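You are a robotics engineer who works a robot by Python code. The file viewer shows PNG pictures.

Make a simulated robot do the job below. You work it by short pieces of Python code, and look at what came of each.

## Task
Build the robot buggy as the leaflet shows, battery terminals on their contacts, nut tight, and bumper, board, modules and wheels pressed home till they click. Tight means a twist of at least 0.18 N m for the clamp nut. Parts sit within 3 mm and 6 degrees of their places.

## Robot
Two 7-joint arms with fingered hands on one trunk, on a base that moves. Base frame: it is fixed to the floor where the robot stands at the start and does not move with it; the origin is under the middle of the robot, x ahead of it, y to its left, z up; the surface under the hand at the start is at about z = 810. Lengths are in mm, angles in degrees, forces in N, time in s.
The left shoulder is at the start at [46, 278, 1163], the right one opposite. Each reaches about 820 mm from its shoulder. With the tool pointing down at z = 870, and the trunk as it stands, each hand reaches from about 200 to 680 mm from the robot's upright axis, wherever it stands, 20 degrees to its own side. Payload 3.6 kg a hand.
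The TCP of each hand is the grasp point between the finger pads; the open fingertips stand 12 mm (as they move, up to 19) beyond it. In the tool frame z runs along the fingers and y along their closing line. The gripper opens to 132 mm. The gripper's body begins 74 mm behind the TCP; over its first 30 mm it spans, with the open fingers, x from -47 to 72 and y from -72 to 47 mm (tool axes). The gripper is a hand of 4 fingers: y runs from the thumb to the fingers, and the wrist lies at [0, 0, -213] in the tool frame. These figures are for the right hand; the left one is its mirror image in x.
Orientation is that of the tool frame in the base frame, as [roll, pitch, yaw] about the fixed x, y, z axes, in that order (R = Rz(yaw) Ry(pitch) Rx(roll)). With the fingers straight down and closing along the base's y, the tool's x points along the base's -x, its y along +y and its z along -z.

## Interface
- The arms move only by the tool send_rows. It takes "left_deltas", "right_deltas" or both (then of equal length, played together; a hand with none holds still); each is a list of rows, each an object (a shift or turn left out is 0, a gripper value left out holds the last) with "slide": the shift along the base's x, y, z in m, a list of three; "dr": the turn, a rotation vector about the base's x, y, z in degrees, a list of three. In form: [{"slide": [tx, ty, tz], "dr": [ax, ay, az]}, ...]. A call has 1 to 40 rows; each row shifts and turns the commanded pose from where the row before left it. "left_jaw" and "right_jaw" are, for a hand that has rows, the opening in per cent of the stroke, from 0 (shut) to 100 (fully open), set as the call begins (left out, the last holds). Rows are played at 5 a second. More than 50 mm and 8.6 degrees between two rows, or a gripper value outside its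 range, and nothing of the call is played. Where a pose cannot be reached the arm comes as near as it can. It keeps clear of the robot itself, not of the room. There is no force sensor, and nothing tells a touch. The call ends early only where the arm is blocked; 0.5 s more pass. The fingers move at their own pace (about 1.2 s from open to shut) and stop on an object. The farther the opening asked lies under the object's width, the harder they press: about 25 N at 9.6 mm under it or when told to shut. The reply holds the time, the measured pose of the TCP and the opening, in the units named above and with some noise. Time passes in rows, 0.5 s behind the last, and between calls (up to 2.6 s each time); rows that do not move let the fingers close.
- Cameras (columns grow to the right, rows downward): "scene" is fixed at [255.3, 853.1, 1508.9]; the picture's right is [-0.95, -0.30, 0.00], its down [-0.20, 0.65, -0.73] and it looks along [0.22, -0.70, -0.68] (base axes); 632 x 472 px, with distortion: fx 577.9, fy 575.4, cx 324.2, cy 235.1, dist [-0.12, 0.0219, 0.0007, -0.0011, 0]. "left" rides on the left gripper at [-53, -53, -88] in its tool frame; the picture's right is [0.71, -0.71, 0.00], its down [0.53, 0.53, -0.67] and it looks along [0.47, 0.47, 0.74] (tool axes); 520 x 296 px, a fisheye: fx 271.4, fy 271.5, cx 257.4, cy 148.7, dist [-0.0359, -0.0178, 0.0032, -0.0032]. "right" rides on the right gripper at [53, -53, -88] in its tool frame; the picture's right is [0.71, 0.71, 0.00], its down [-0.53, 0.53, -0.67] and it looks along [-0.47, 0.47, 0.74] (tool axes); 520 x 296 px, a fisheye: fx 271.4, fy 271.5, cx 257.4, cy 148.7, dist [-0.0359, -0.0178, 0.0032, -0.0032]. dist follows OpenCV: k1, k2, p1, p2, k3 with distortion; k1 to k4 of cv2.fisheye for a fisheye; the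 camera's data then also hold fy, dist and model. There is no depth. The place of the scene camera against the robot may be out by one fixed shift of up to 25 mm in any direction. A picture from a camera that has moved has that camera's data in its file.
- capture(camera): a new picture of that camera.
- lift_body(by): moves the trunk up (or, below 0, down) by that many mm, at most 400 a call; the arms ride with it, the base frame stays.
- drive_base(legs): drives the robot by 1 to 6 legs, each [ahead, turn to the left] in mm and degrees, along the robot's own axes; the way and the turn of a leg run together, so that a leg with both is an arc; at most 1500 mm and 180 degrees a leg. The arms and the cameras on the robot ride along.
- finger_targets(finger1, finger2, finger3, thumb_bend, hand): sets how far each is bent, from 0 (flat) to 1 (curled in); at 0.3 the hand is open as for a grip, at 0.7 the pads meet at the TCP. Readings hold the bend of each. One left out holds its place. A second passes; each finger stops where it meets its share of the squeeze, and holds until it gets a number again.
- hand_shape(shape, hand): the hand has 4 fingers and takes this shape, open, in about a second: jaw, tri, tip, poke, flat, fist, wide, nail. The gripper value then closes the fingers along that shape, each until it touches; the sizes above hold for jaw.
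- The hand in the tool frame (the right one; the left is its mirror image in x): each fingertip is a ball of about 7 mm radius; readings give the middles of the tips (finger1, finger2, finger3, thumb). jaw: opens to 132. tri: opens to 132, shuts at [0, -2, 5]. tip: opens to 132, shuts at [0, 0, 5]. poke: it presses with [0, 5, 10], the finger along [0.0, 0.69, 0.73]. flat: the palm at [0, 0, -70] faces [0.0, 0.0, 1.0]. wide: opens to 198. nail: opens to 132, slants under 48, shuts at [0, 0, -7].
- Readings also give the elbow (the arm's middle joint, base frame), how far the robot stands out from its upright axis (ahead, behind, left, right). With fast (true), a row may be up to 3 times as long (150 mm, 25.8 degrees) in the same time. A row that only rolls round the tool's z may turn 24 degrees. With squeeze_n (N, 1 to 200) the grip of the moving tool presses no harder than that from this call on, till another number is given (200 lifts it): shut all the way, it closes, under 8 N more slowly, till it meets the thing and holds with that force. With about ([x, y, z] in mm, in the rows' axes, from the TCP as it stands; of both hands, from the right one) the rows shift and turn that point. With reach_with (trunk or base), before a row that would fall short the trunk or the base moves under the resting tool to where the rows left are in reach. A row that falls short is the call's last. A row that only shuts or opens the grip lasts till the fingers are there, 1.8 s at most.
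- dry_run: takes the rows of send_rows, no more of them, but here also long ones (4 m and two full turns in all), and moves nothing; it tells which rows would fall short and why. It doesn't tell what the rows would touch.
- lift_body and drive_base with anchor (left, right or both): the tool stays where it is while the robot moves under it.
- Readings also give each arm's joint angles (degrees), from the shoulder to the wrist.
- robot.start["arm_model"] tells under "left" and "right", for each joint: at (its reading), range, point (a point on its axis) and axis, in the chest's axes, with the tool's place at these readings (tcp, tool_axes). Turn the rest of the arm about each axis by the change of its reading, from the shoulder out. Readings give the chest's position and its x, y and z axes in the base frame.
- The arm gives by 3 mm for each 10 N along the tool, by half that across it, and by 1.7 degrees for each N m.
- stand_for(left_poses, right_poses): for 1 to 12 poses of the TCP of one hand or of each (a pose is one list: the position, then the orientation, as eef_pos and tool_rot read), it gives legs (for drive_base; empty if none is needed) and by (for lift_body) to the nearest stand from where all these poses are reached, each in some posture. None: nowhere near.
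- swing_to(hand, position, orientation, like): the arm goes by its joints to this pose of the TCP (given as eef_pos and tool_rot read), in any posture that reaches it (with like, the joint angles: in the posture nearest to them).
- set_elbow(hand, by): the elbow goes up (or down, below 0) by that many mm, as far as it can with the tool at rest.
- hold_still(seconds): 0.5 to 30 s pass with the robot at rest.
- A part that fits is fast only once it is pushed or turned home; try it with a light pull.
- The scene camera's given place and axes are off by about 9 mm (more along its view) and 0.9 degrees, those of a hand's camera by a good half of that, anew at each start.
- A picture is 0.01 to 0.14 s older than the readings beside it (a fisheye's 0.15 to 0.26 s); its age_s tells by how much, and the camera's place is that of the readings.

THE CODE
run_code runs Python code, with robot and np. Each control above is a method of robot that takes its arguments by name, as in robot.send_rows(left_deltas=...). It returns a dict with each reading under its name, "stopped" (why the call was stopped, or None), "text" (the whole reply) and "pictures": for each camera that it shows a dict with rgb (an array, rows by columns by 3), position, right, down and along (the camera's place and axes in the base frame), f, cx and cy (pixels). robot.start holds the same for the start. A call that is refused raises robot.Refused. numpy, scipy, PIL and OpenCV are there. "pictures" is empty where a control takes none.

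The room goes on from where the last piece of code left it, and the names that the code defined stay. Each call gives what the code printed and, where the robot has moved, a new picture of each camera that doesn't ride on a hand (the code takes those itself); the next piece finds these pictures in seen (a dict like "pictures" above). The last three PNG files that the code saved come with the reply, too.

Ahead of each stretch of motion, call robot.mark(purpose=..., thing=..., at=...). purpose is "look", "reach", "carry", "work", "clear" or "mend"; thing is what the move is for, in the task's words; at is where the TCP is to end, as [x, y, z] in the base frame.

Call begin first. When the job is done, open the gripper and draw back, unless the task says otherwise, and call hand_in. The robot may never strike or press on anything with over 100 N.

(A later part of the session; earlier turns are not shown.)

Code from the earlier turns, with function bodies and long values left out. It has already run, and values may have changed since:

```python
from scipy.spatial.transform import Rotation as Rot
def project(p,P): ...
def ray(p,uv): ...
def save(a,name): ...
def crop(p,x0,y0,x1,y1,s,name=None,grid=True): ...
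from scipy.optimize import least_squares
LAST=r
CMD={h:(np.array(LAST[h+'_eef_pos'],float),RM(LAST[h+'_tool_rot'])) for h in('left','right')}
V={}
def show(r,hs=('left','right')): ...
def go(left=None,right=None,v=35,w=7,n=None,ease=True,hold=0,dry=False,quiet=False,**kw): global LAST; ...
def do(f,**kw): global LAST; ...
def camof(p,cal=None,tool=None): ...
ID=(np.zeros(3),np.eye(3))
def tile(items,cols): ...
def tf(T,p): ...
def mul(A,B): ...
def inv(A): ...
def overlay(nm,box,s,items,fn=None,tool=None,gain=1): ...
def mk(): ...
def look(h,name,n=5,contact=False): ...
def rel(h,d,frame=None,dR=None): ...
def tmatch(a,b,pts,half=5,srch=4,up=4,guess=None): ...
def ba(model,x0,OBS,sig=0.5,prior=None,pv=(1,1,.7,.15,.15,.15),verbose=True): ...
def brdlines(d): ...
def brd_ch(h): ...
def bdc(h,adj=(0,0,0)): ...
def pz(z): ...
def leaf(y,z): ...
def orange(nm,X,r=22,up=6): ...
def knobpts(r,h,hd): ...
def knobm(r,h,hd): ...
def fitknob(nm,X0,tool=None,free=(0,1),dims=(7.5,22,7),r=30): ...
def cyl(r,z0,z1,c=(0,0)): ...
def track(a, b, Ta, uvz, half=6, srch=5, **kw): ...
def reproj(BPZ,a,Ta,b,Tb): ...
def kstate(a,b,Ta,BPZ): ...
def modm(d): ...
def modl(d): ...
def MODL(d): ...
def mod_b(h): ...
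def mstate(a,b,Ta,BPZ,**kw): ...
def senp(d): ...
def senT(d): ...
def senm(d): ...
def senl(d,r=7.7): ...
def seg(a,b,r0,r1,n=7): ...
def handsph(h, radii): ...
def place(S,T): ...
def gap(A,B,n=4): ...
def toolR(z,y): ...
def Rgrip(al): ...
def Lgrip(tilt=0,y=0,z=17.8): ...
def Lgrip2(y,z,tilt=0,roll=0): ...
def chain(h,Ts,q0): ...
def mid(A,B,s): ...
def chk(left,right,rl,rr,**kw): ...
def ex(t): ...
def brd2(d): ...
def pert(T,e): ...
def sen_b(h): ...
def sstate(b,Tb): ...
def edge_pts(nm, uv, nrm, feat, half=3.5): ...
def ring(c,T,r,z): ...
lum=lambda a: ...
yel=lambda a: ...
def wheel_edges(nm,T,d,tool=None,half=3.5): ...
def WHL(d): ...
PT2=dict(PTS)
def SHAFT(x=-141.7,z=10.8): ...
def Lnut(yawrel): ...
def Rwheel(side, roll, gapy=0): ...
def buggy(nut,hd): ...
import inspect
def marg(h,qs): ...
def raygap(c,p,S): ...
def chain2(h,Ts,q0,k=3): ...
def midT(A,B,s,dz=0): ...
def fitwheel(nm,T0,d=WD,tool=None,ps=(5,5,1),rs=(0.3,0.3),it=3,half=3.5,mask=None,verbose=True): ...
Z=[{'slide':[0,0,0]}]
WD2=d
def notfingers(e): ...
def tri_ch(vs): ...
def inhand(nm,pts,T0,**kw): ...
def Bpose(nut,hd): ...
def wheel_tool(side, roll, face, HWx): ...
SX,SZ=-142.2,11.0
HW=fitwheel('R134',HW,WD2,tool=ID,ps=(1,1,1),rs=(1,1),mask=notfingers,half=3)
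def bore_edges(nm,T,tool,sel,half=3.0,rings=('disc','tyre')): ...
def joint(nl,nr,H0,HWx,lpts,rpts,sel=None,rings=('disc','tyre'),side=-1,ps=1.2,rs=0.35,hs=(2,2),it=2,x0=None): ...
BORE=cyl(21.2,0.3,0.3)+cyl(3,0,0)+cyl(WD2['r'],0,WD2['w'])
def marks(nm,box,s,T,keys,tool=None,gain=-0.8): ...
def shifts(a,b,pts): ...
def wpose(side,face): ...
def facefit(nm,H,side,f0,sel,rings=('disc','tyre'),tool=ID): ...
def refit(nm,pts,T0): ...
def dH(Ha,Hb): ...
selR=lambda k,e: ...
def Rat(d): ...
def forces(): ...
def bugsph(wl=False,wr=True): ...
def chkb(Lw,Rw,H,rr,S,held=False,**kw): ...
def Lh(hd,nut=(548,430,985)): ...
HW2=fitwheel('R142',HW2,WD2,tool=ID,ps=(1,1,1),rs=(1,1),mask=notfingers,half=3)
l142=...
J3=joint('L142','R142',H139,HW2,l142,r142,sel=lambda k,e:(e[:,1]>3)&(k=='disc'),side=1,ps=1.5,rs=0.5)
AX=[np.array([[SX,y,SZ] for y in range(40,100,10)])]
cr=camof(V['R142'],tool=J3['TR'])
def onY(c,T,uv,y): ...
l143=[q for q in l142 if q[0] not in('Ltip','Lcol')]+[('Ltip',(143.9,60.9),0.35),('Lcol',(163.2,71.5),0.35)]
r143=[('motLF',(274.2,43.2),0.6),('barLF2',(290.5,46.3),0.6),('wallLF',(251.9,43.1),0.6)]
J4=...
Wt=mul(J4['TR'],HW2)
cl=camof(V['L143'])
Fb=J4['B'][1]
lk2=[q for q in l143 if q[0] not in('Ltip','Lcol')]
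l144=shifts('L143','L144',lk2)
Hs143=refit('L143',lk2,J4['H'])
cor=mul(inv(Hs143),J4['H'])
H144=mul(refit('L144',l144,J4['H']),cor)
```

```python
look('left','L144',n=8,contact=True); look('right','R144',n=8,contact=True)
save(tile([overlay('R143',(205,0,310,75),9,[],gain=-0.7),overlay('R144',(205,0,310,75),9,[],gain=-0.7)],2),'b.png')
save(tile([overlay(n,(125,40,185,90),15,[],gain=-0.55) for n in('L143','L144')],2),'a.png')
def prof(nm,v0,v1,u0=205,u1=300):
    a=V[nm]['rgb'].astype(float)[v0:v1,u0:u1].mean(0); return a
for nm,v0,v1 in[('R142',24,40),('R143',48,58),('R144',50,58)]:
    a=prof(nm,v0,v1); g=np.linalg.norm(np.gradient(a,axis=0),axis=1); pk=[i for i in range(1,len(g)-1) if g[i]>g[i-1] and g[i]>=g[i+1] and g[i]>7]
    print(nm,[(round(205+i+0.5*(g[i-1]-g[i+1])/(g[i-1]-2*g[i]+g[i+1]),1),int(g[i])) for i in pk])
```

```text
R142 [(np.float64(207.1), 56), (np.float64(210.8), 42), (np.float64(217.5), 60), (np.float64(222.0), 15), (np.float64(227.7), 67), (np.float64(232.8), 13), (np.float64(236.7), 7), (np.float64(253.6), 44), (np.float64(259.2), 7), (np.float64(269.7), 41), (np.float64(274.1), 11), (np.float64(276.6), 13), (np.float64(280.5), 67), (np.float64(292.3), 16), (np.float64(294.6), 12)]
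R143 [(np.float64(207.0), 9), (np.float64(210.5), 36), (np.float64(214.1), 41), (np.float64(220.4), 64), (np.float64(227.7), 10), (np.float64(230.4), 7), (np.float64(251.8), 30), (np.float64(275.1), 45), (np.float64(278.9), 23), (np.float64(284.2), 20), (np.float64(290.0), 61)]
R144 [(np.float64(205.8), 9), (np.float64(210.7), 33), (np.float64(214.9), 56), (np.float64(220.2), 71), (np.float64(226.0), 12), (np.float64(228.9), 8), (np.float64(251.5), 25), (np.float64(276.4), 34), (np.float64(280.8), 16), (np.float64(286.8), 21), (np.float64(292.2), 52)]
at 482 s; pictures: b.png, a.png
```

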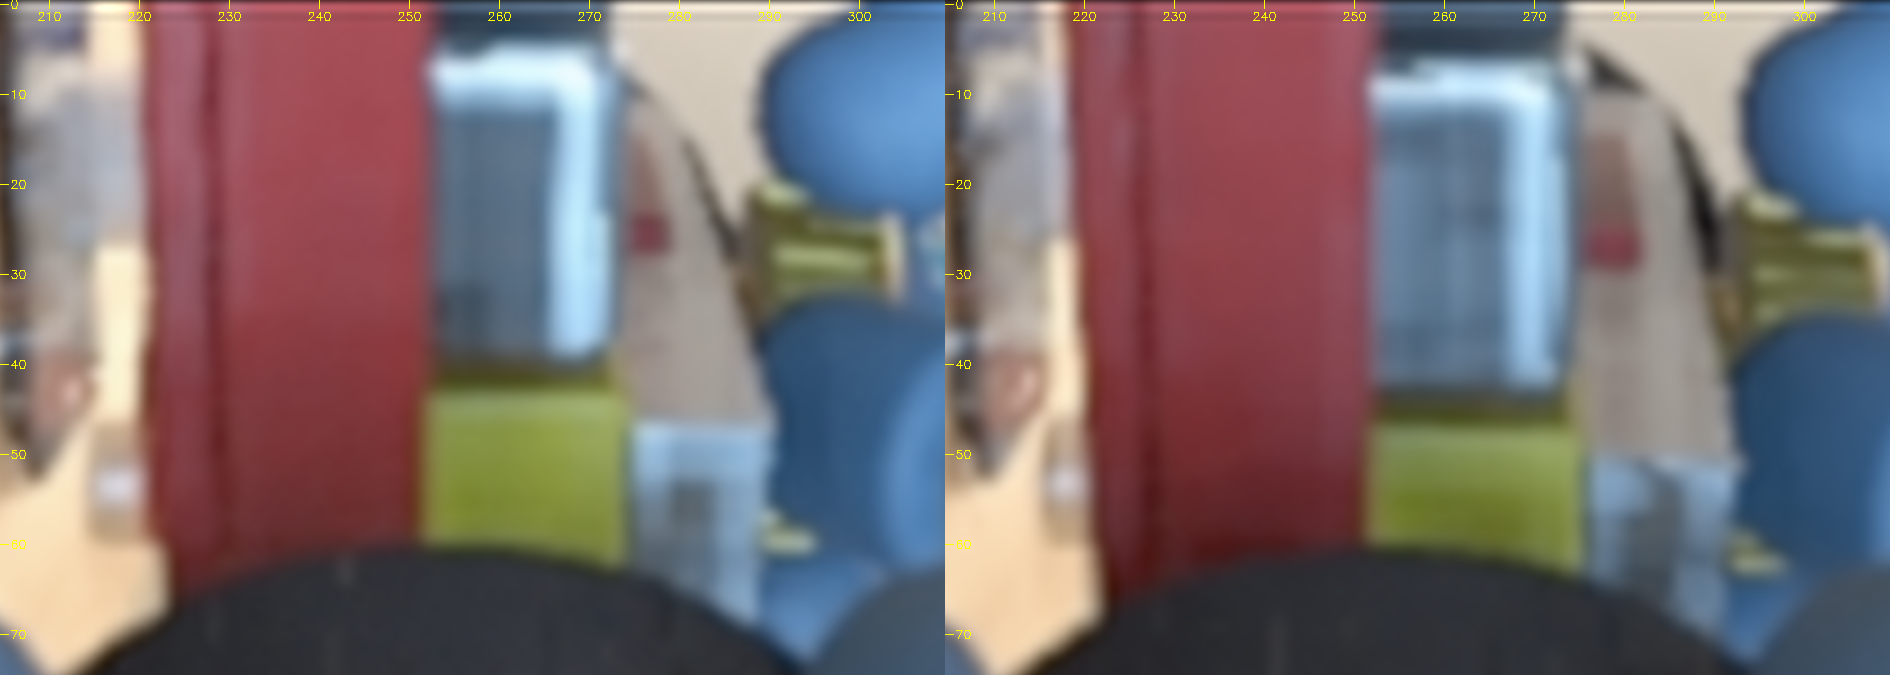

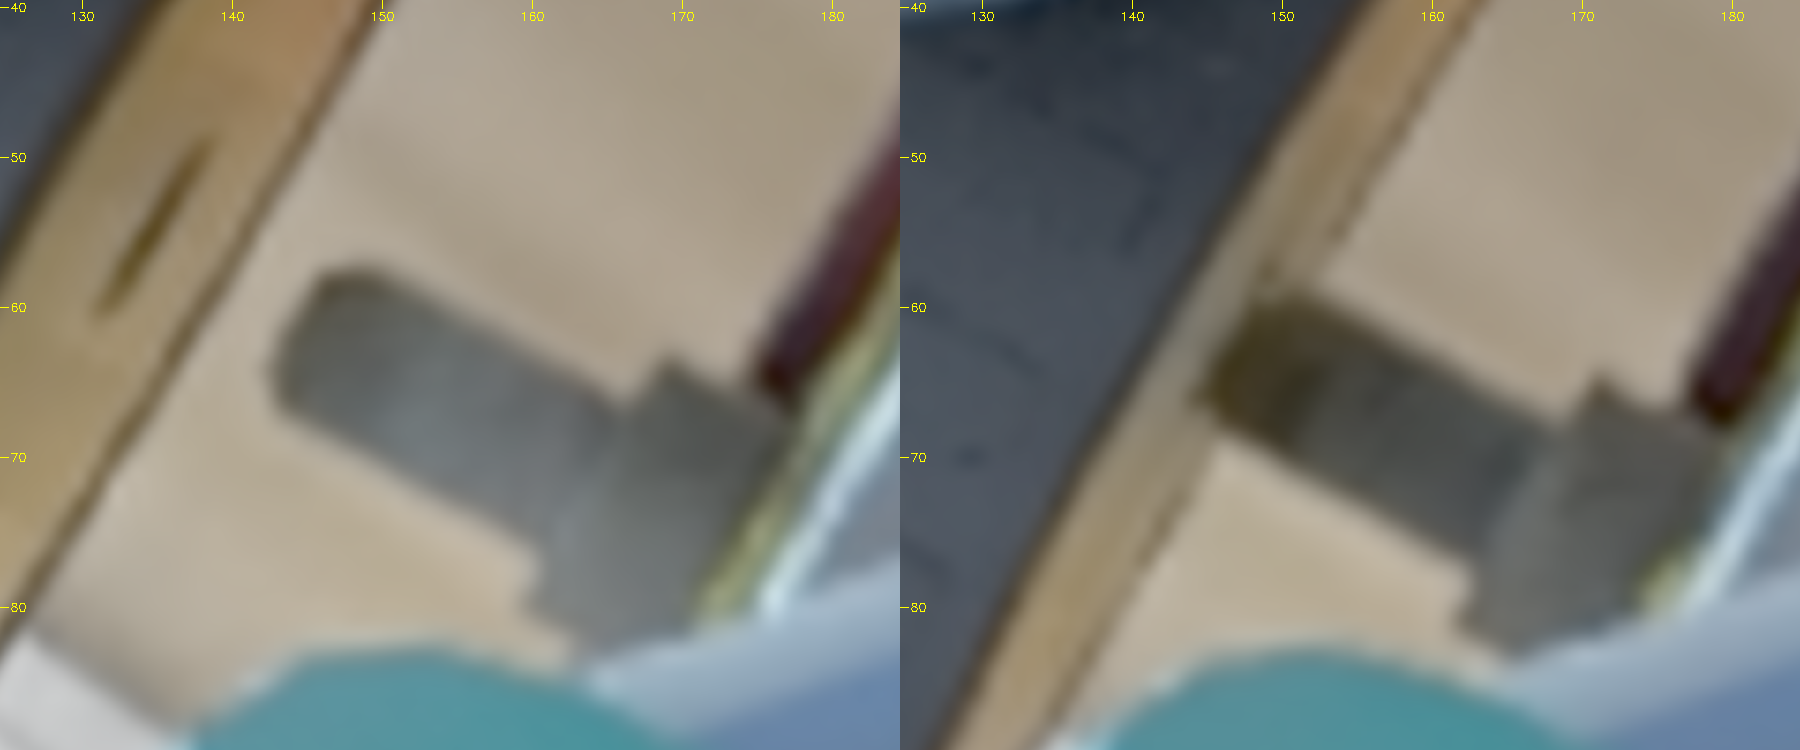

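```python
robot.mark(purpose='mend',thing='second wheel: the shaft tip missed the bore',at=rel('right',[0,8,0],Fb)[0].tolist())
go(right=[rel('right',[0,8,0],Fb)],n=3,hold=3); show(LAST,['left'])
look('left','L145',n=8); look('right','R145',n=8)
l145=shifts('L143','L145',lk2); H145=mul(refit('L145',l145,J4['H']),cor); print(dH(J4['H'],H145))
def edges(nm,v0,v1,u0=205,u1=300,thr=7):
    a=prof(nm,v0,v1,u0,u1); g=np.linalg.norm(np.gradient(a,axis=0),axis=1); pk=[i for i in range(1,len(g)-1) if g[i]>g[i-1] and g[i]>=g[i+1] and g[i]>thr]
    return [(round(float(u0+i+0.5*(g[i-1]-g[i+1])/(g[i-1]-2*g[i]+g[i+1])),2),int(g[i])) for i in pk]
for nm in('R143','R144','R145'): print(nm,[edges(nm,v,v+6,245,260,5) for v in(2,14,26,36,50)])
HW2b=fitwheel('R145',HW2,WD2,tool=ID,ps=(1,1,1),rs=(1,1),mask=notfingers,half=3); print(HW2b[0],HW2b[1][:,2].round(3))
c=camof(V['R145'],tool=ID); print('bore px',project(c,HW2b[0]),project(c,HW2b[0]+[0,0,17]),project(c,HW2b[0]+[17,-17,17]), 'first wheel',project(c,HW[0]),project(c,HW[0]+[0,0,17]))
save(tile([overlay(n,(125,40,185,90),15,[],gain=-0.55) for n in('L143','L145')],2),'a.png')
save(tile([overlay('R145',(205,0,310,75),9,[],gain=-0.7),overlay('L145',(80,0,197,125),5.4,[],gain=-0.7)[:675]],2) if 0 else overlay('L145',(80,0,200,125),8,[],gain=-0.7),'b.png')
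```

```text
right: pos [575.6 353.8 953.2] err [1.54 1.58 1.15] rot err [ 0.02 -0.41 -0.06] open 51.2 bend [0.55, 0.55, 0.56, 0.55] q [36.5, 28.5, -33.5, 83.8, 127.8, -53.8, -36.8]
left: pos [547.4 428.2 986.3] err [-0.41 -1.75  2.28] rot err [ 0.17 -0.28  0.09] open 23.1 bend [0.64, 0.65, 0.65, 0.63] q [89.1, 29.0, -67.8, 82.8, -86.4, 97.6, -115.6]
[('stud2', [0.1, -0.3]), ('barLF', [0.3, -0.2]), ('RRt', [-0.3, -0.3]), ('fin1', [-0.2, -0.6]), ('fin1b', [-0.1, -0.4]), ('fin6', [-0.3, -0.4]), ('fin6b', [-0.3, -0.4]), ('sock', [-0.0, -0.7]), ('FRt', [-0.6, -0.2])]
(array([ 0.1 ,  0.01, -0.13]), array([-0.01,  0.19, -0.04]))
R143 [[(252.59, 28)], [(252.43, 25)], [(252.33, 23)], [(252.24, 18)], [(251.75, 30)]]
R144 [[(247.1, 7), (252.65, 26), (256.8, 12)], [(252.01, 27), (256.09, 5)], [(246.68, 5), (251.95, 30), (256.01, 6)], [(251.96, 22)], [(251.51, 24)]]
R145 [[(252.62, 25)], [(252.48, 25)], [(252.28, 23)], [(252.52, 19)], [(252.3, 31)]]
d [ 0.03  0.01  0.06 -0.15  0.27] +- [0.13 0.13 0.16 0.25 0.25] n [69, 44, 9] rms px 0.28
[-0.25  1.04 17.42] [-0.01  0.01 -1.  ]
bore px [254.07 114.7 ] [254.49  95.92] [254.17  53.  ] first wheel [253.53 115.48] [254.   96.6]
at 484 s; pictures: scene, a.png, b.png
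```

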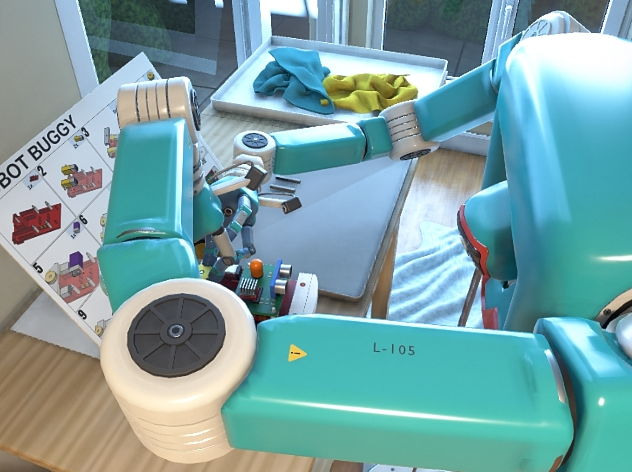

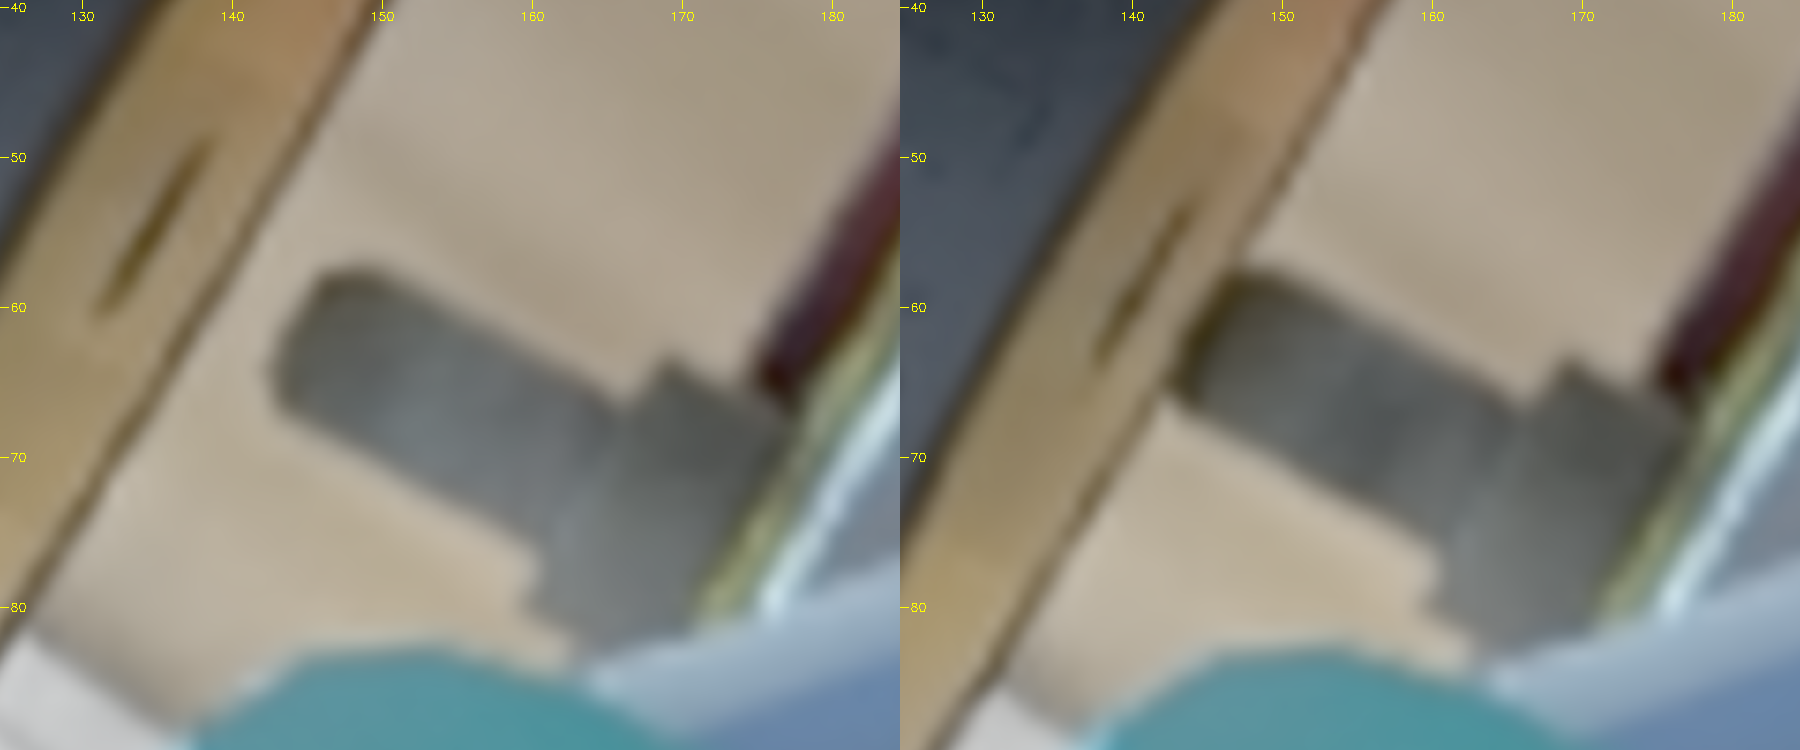

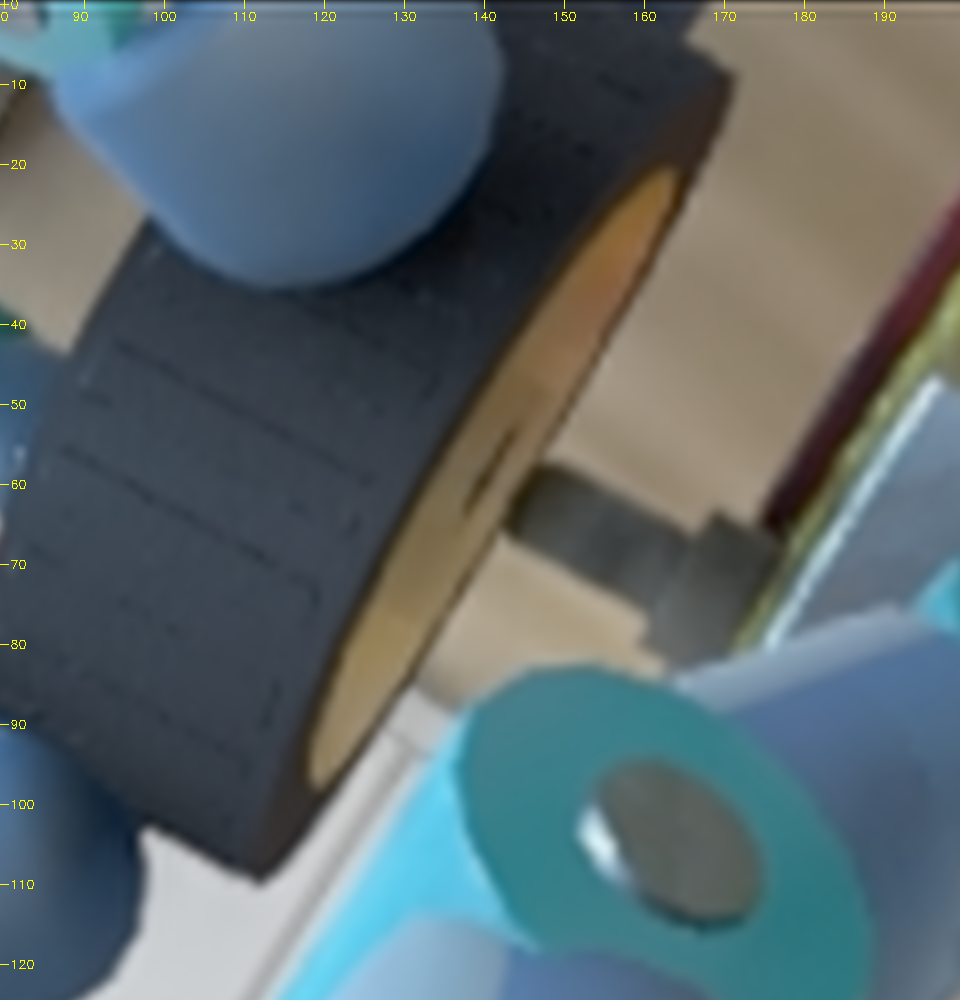

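```python
go(right=[rel('right',[-0.6,-0.6,-0.85],Fb)],n=1,hold=3); show(LAST,['left'])
look('left','L146',n=8); look('right','R146',n=8)
for nm in('R145','R146'): print(nm,[edges(nm,v,v+6,245,260,10) for v in(2,14,26,36,50)])
print(tmatch('L145','L146',[(163,22),(119,96),(169,10),(112,108),(141,59),(146,61),(168,66)],half=5,srch=4).round(2).tolist())
save(tile([overlay(n,(125,40,185,90),15,[],gain=-0.55) for n in('L145','L146')],2),'a.png')
```

```text
right: pos [576.1 355.3 953.9] err [1.55 2.38 2.69] rot err [ 0.02 -0.41 -0.06] open 51.2 bend [0.55, 0.55, 0.56, 0.55] q [36.6, 28.2, -33.5, 83.4, 127.7, -53.9, -36.9]
left: pos [547.4 428.3 986.3] err [-0.41 -1.65  2.28] rot err [ 0.17 -0.28  0.09] open 23.1 bend [0.64, 0.65, 0.65, 0.63] q [89.2, 29.0, -67.8, 82.8, -86.4, 97.6, -115.6]
R145 [[(252.62, 25)], [(252.48, 25)], [(252.28, 23)], [(252.52, 19)], [(252.3, 31)]]
R146 [[(254.15, 36)], [(254.7, 22)], [(254.82, 20)], [(254.75, 18)], [(253.96, 27)]]
[[163.73, 24.66, 0.98], [120.75, 97.05, 0.99], [170.14, 12.19, 1.0], [113.5, 109.43, 0.99], [141.49, 61.79, 0.54], [146.67, 61.46, 0.78], [168.14, 65.98, 1.0]]
at 485 s; pictures: scene, a.png
```

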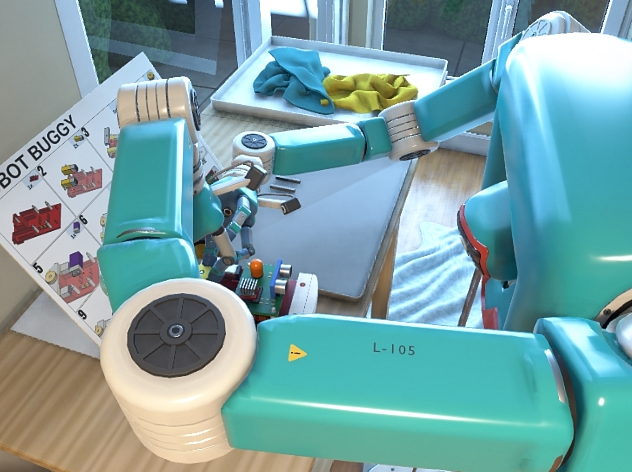

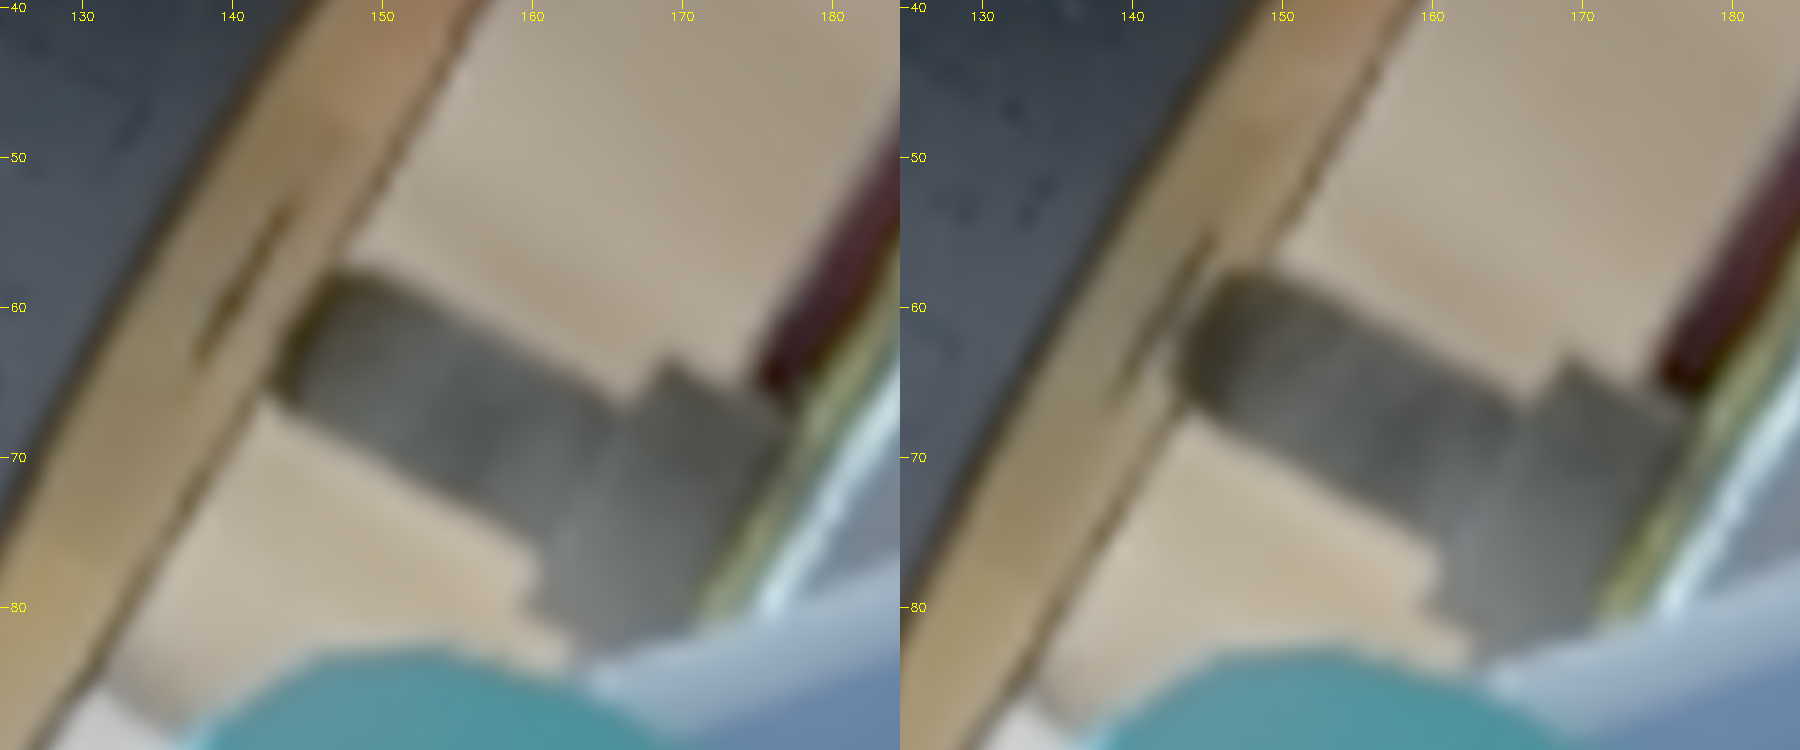

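```python
robot.mark(purpose='work',thing='second wheel: slide on the shaft and press home',at=rel('right',[0,-13,0],Fb)[0].tolist())
ws=[[0.4,-0.3,0],[0,-0.8,0],[0,-1.2,0],[0,-1.6,0],[0,-1.8,0],[0,-1.3,0]]
P=CMD['right'][0]+Fb@np.sum(ws,0)
do(robot.send_rows,right_deltas=[{'slide':(Fb@np.array(w)/1000).tolist()} for w in ws]+Z*2); CMD['right']=(P,CMD['right'][1]); show(LAST)
look('left','L147',contact=True); look('right','R147',contact=True)
l147=shifts('L143','L147',lk2); H147=mul(refit('L147',l147,J4['H']),cor); print(dH(J4['H'],H147))
print([edges('R147',v,v+6,245,260,10) for v in(2,14,26,36,50)])
save(tile([overlay('L147',(90,0,210,120),8,[(H147,SHAFT(SX,SZ)+AX),(mul(H147,wpose(1,52)),BORE)],tool=ID,gain=-0.7),overlay('L147',(90,0,210,120),8,[],gain=-0.7)],2),'a.png')
```

```text
left: pos [547.4 428.2 986.5] err [-0.41 -1.75  2.48] rot err [ 0.17 -0.28 -0.01] open 23.1 bend [0.64, 0.65, 0.65, 0.63] q [89.1, 29.0, -67.7, 82.9, -86.4, 97.6, -115.6]
right: pos [573.5 361.6 952.9] err [0.55 1.86 1.66] rot err [ 0.02 -0.41 -0.06] open 51.2 bend [0.55, 0.55, 0.56, 0.55] q [36.9, 27.6, -34.0, 83.6, 127.1, -53.1, -36.5]
[('stud2', [-0.0, -0.3]), ('barLF', [0.5, -0.6]), ('RRt', [-0.3, -0.2]), ('fin1', [0.5, 0.3]), ('fin1b', [-0.0, -0.2]), ('fin6', [0.2, 0.3]), ('fin6b', [-0.2, -0.1]), ('sock', [0.5, -0.1]), ('FRt', [-0.4, 0.3])]
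(array([ 0.14,  0.04, -0.06]), array([ 0.33,  0.14, -0.26]))
[[(254.53, 29)], [(254.14, 32)], [(254.31, 19)], [(254.3, 18)], [(254.09, 22)]]
at 487 s; pictures: scene, a.png
```

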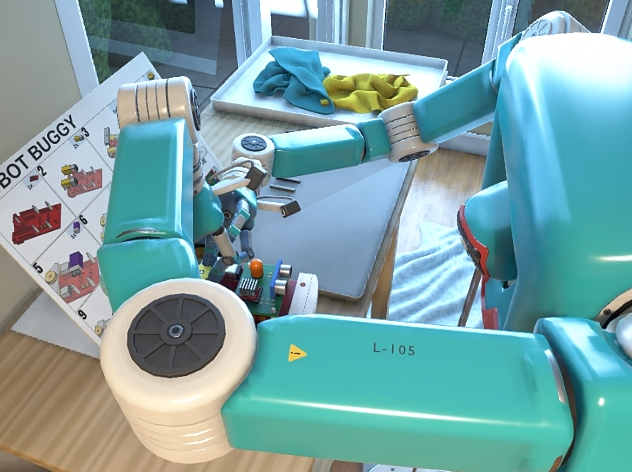

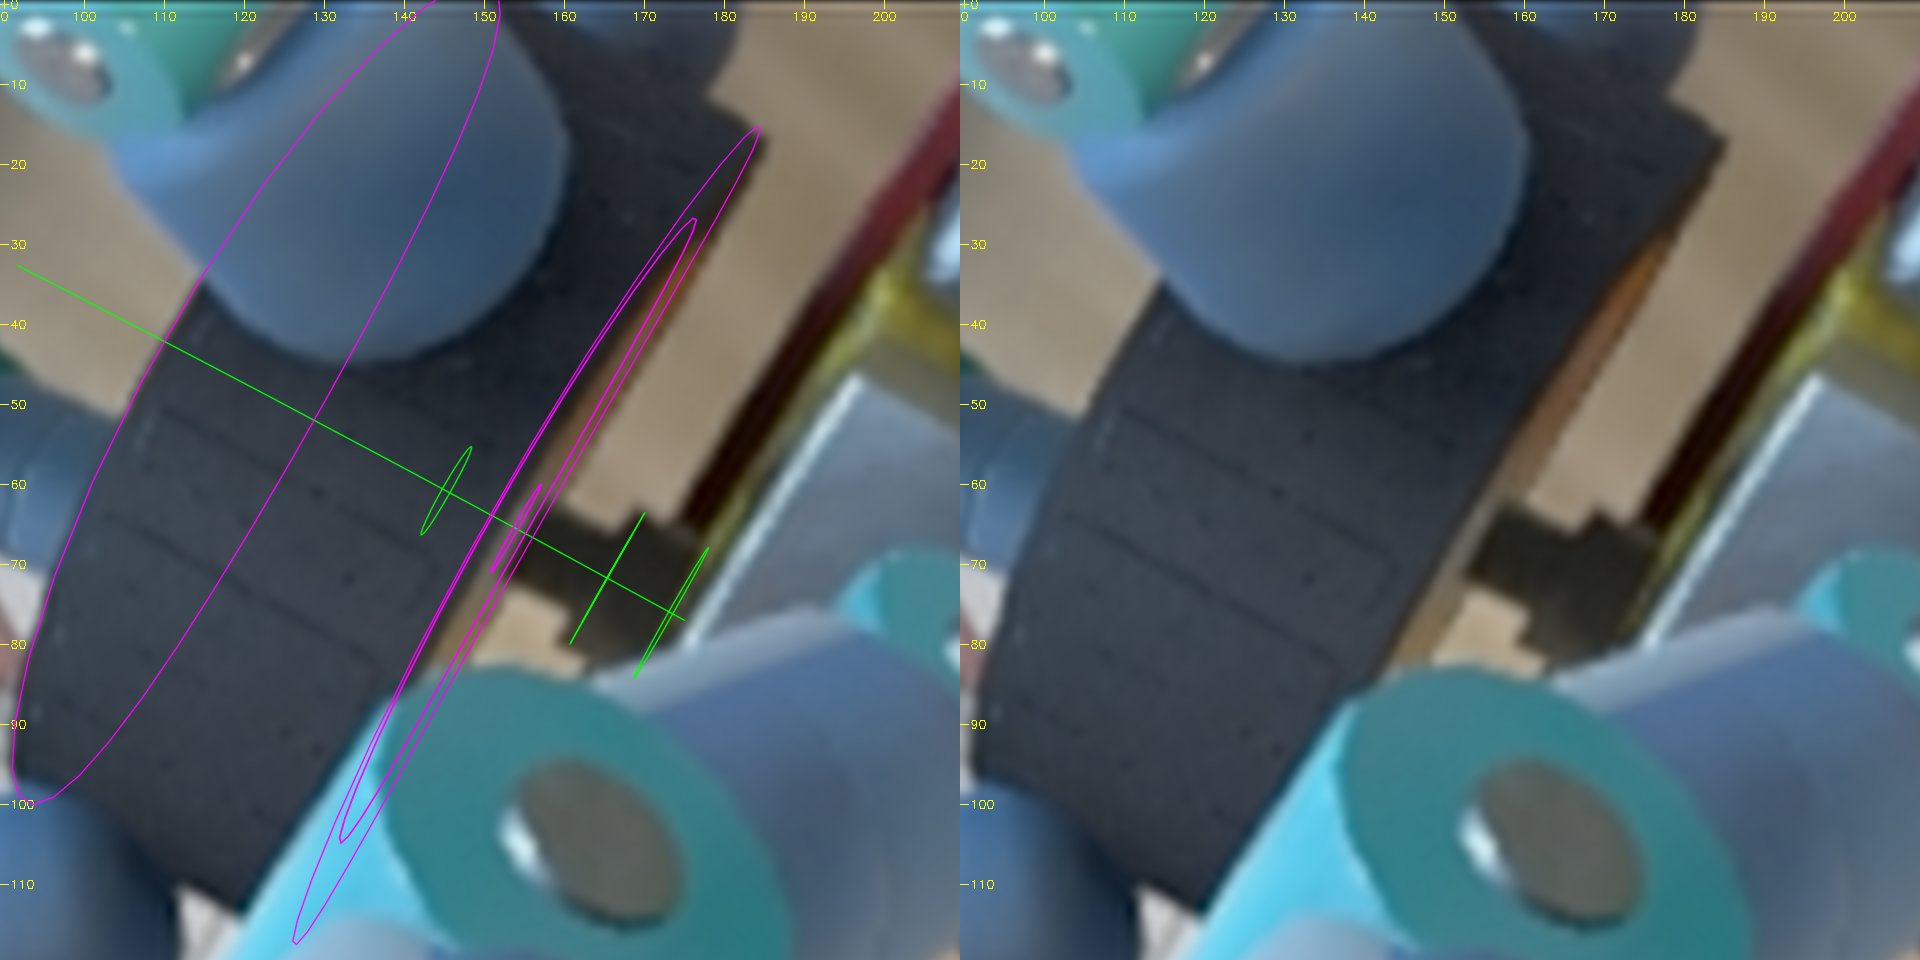

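```python
R0c=(CMD['right'][0].copy(),CMD['right'][1].copy()); eL0=np.array(LAST['left_eef_pos']); eR0=np.array(LAST['right_eef_pos'])-R0c[0]
go(right=[Rat([0,-4,0]),Rat([0.7,-12.0,2.4])],n=6,hold=2,quiet=True); forces()
look('left','L148',contact=True); look('right','R148',contact=True)
l148=shifts('L143','L148',lk2); H148=mul(refit('L148',l148,J4['H']),cor); print(dH(J4['H'],H148))
print(tmatch('R143','R148',[(253,128),(204,137),(304,137),(253,174)],half=7,srch=5).round(1).tolist())
save(tile([overlay('L148',(100,0,220,120),8,[(H148,SHAFT(SX,SZ)),(mul(H148,wpose(1,46.4)),BORE)],tool=ID,gain=-0.7),overlay('L148',(100,0,220,120),8,[],gain=-0.6)],2),'a.png')
```

```text
left gives [ 0.  -2.7  0.8] -> N [  0. -18.   3.] | right gives [-3.   3.4 -2.2] -> N [ 20. -11.  14.] open 23.2 51.2
[('stud2', [1.5, 0.8]), ('barLF', [1.4, -0.1]), ('RRt', [0.2, 0.3]), ('fin1', [1.0, 0.7]), ('fin1b', [0.5, 0.3]), ('fin6', [0.7, 1.0]), ('fin6b', [-0.0, 0.2]), ('sock', [1.0, 0.6]), ('FRt', [-0.3, 0.6])]
(array([ 0.18, -0.59,  0.48]), array([ 0.39,  0.86, -0.18]))
[[252.2, 129.2, 1.0], [203.5, 137.1, 1.0], [303.5, 138.5, 1.0], [251.7, 174.6, 1.0]]
at 489 s; pictures: scene, a.png
```

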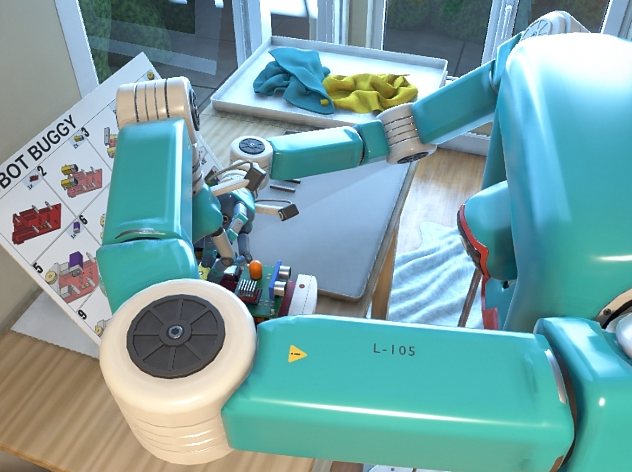

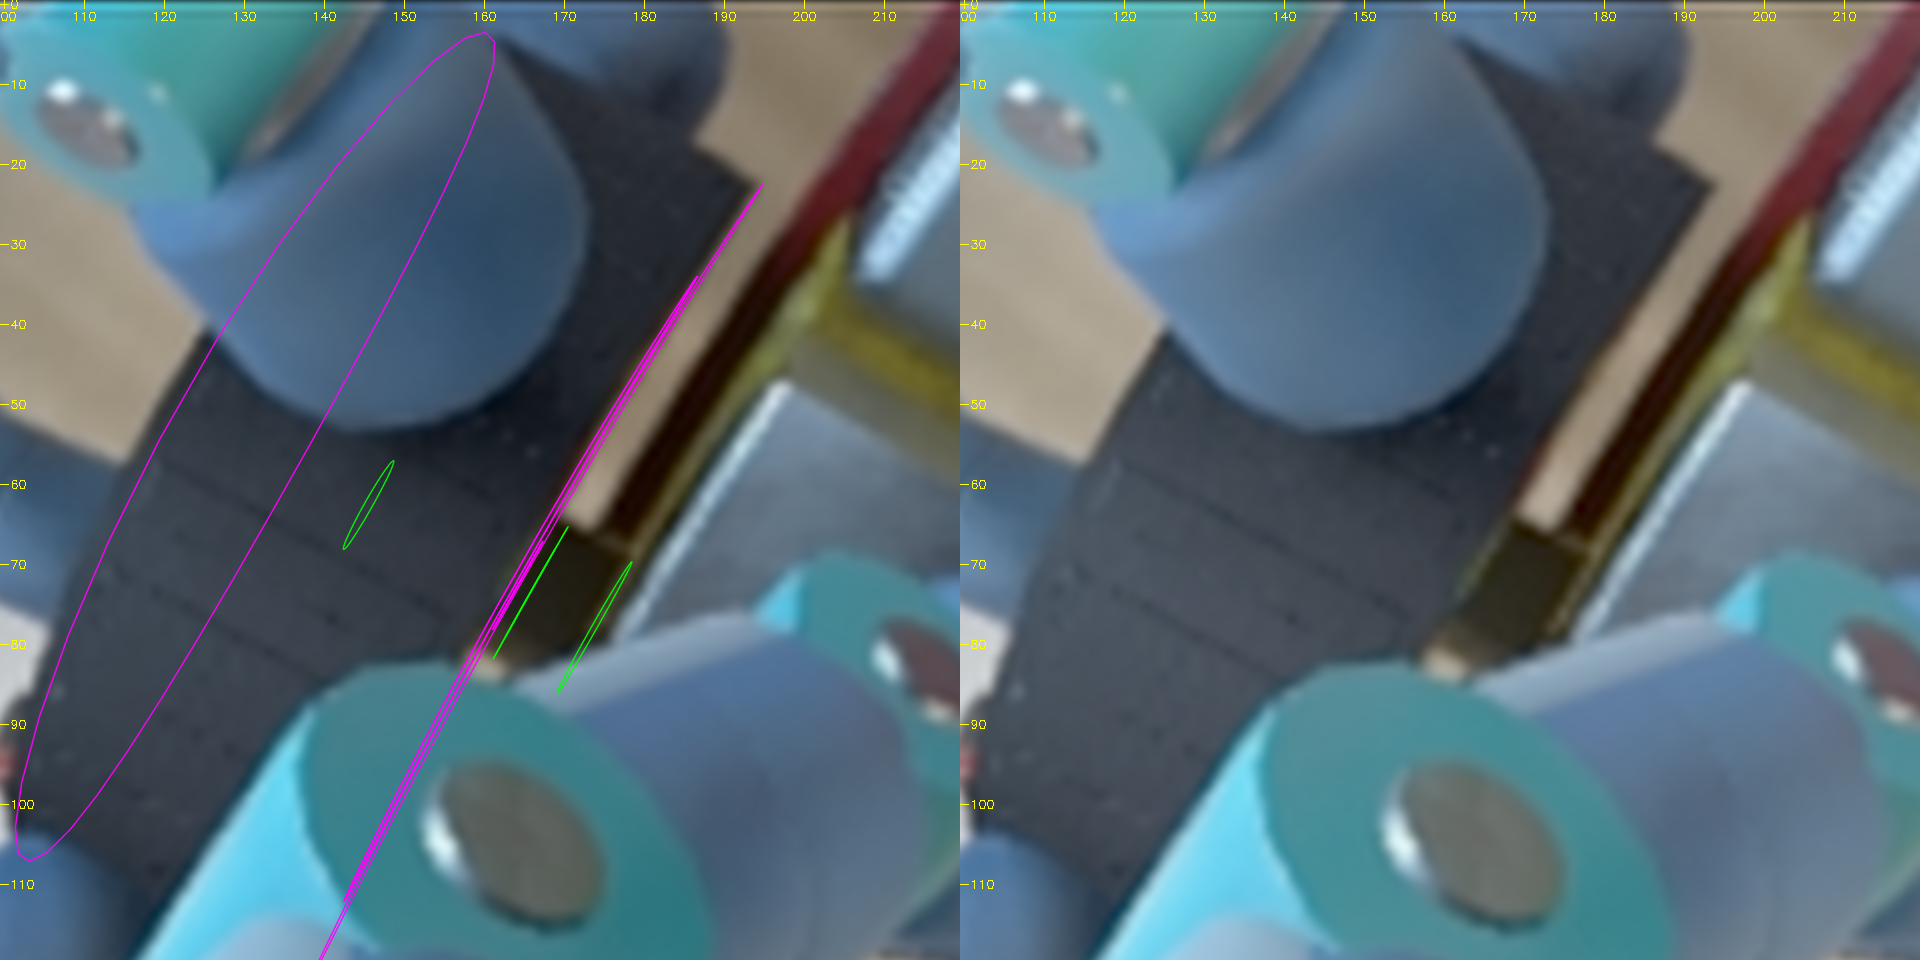

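```python
robot.mark(purpose='work',thing='second wheel: light pull to check the click',at=Rat([-0.3,-1.8,-1])[0].tolist())
go(right=[Rat([0,-5.2,0]),Rat([-0.3,-1.8,-1.0])],n=5,hold=2,quiet=True); forces()
look('left','L149',contact=True); look('right','R149',contact=True)
l149=shifts('L143','L149',lk2); H149=mul(refit('L149',l149,J4['H']),cor); print(dH(J4['H'],H149))
print(tmatch('R143','R149',[(253,128),(204,137),(304,137),(253,174)],half=7,srch=5).round(1).tolist())
save(tile([overlay(n,(140,0,220,100),10,[],gain=-0.6) for n in('L148','L149')],2),'a.png')
```

```text
left gives [-0.8  0.  -0.5] -> N [-5.  0. -2.] | right gives [ 1.3 -0.3  0.3] -> N [-8.  1. -2.] open 23.2 51.2
[('stud2', [-0.0, -0.4]), ('barLF', [0.2, -1.4]), ('RRt', [-1.1, -0.0]), ('fin1', [-0.5, -0.7]), ('fin1b', [-0.7, -0.5]), ('fin6', [-0.7, -0.3]), ('fin6b', [-0.8, -0.2]), ('sock', [0.0, -0.4]), ('FRt', [-1.3, 0.1])]
(array([0.11, 0.19, 0.32]), array([ 0.05,  0.98, -0.41]))
[[252.8, 127.8, 1.0], [204.0, 136.9, 1.0], [303.8, 136.4, 1.0], [253.2, 173.7, 1.0]]
at 491 s; pictures: scene, a.png
```

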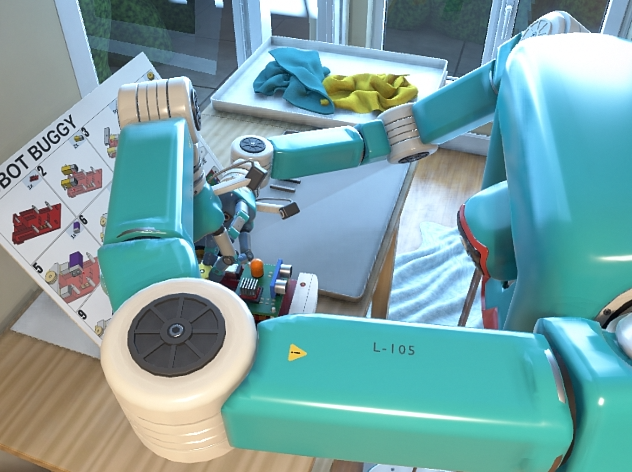

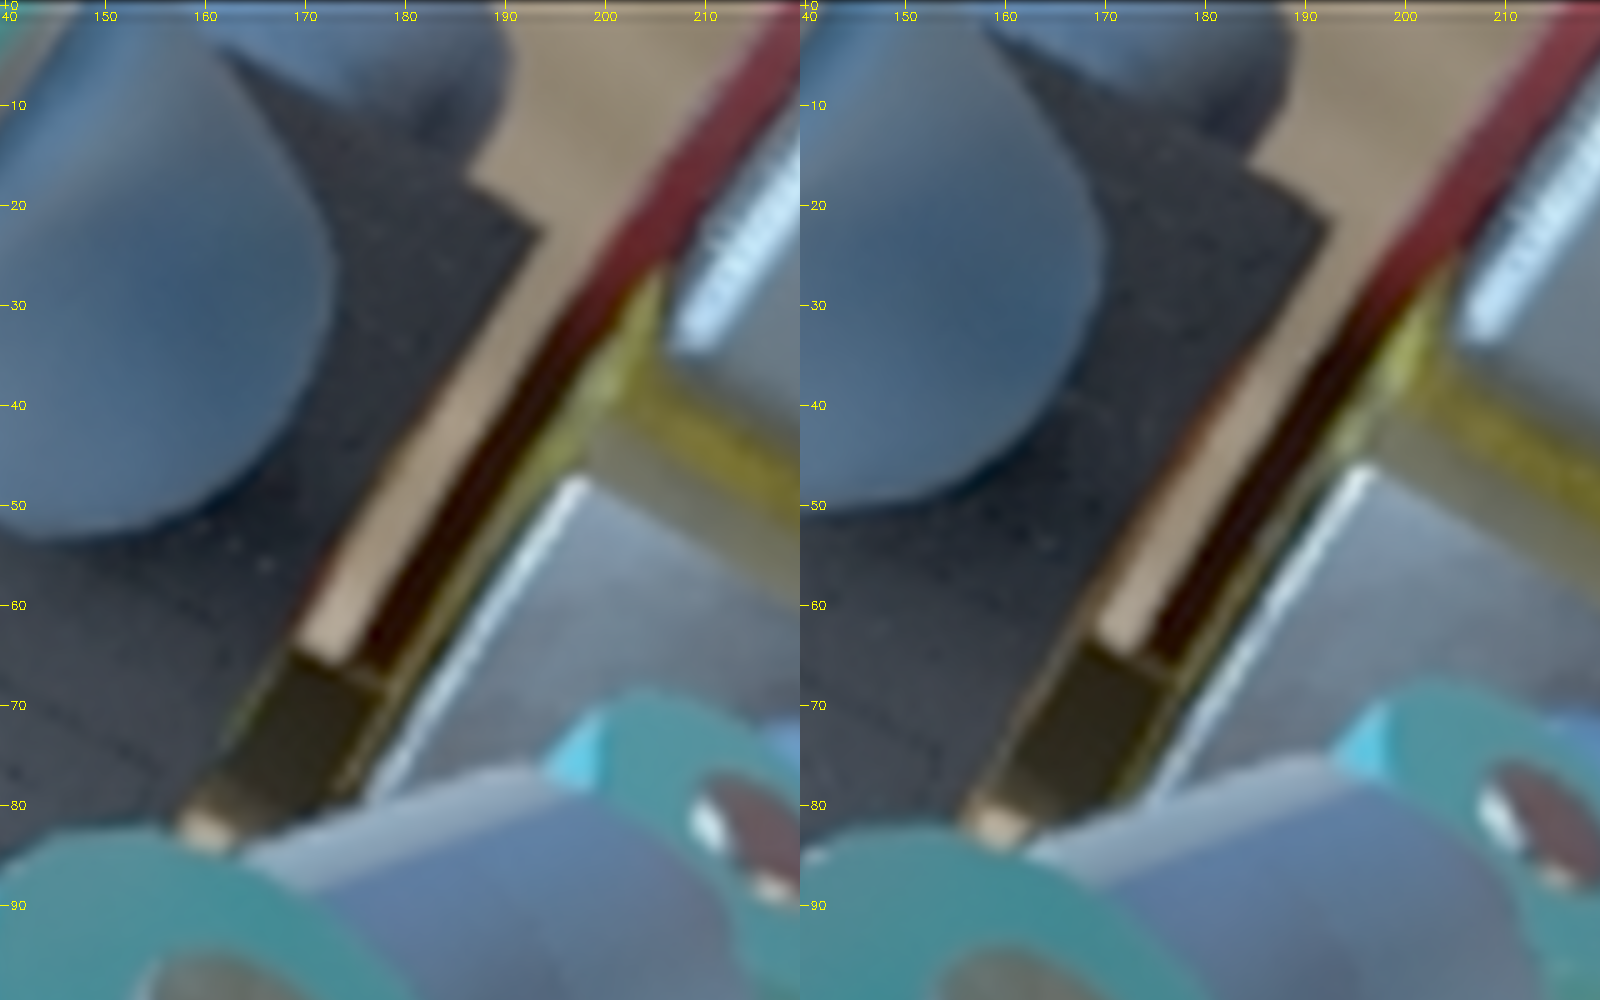

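```python
def leafpt(c,uv):
    o=c['position']; d=ray(c,uv)[0]; n=np.array([1,0.016,-0.575]); k=679.5+0.016*280-0.575*812
    return o+d*(k-n@o)/(n@d)
def ego(a,b,near,far,half=7,srch=7):
    ca=camof(V[a]); P=[leafpt(ca,uv) for uv in near]+[ca['position']+ray(ca,uv)[0]*dd for uv,dd in far]; uv=list(near)+[f[0] for f in far]
    m=tmatch(a,b,uv,half=half,srch=srch); Ta=V[a]['tool']; ok=m[:,2]>0.85
    def f(x):
        c=camof(V[a],tool=(Ta[0]+Fb@x[:3],Rot.from_rotvec(np.radians(x[3:])).as_matrix()@Ta[1])); return np.r_[((project(c,np.array(P))-m[:,:2])[ok]/0.2).ravel(),x[3:]/0.5]
    s=least_squares(f,np.zeros(6),loss='soft_l1'); print(a,b,'n',ok.sum(),'shift',s.x.round(2),'+-',np.sqrt(np.diag(np.linalg.inv(s.jac.T@s.jac)))[:3].round(2),'rms',(0.2*np.sqrt(np.mean(s.fun**2))).round(2))
save(tile([crop(V['L147'],0,0,520,296,3),crop(V['R147'],0,0,520,296,3)],1),'b.png')
for n in('L147','L148','L149','R147','R148','R149'): print(n,(Fb.T@(V[n]['camtool'][0]-V[n[0]+'147']['camtool'][0])).round(1),(Fb.T@(V[n]['read'][0]-V[n[0]+'147']['read'][0])).round(1))
```

```text
L147 [0. 0. 0.] [0. 0. 0.]
L148 [-0.8 -3.2 -0.1] [ 0.  -2.7  0.8]
L149 [-0.8  0.8 -1.9] [-0.8  0.  -0.5]
R147 [0. 0. 0.] [0. 0. 0.]
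R148 [-0.5 -7.7  0.8] [-2.3 -8.6  0.2]
R149 [-0.1 -2.4 -0.4] [ 1.  -2.1 -0.7]
at 491 s; pictures: b.png
```

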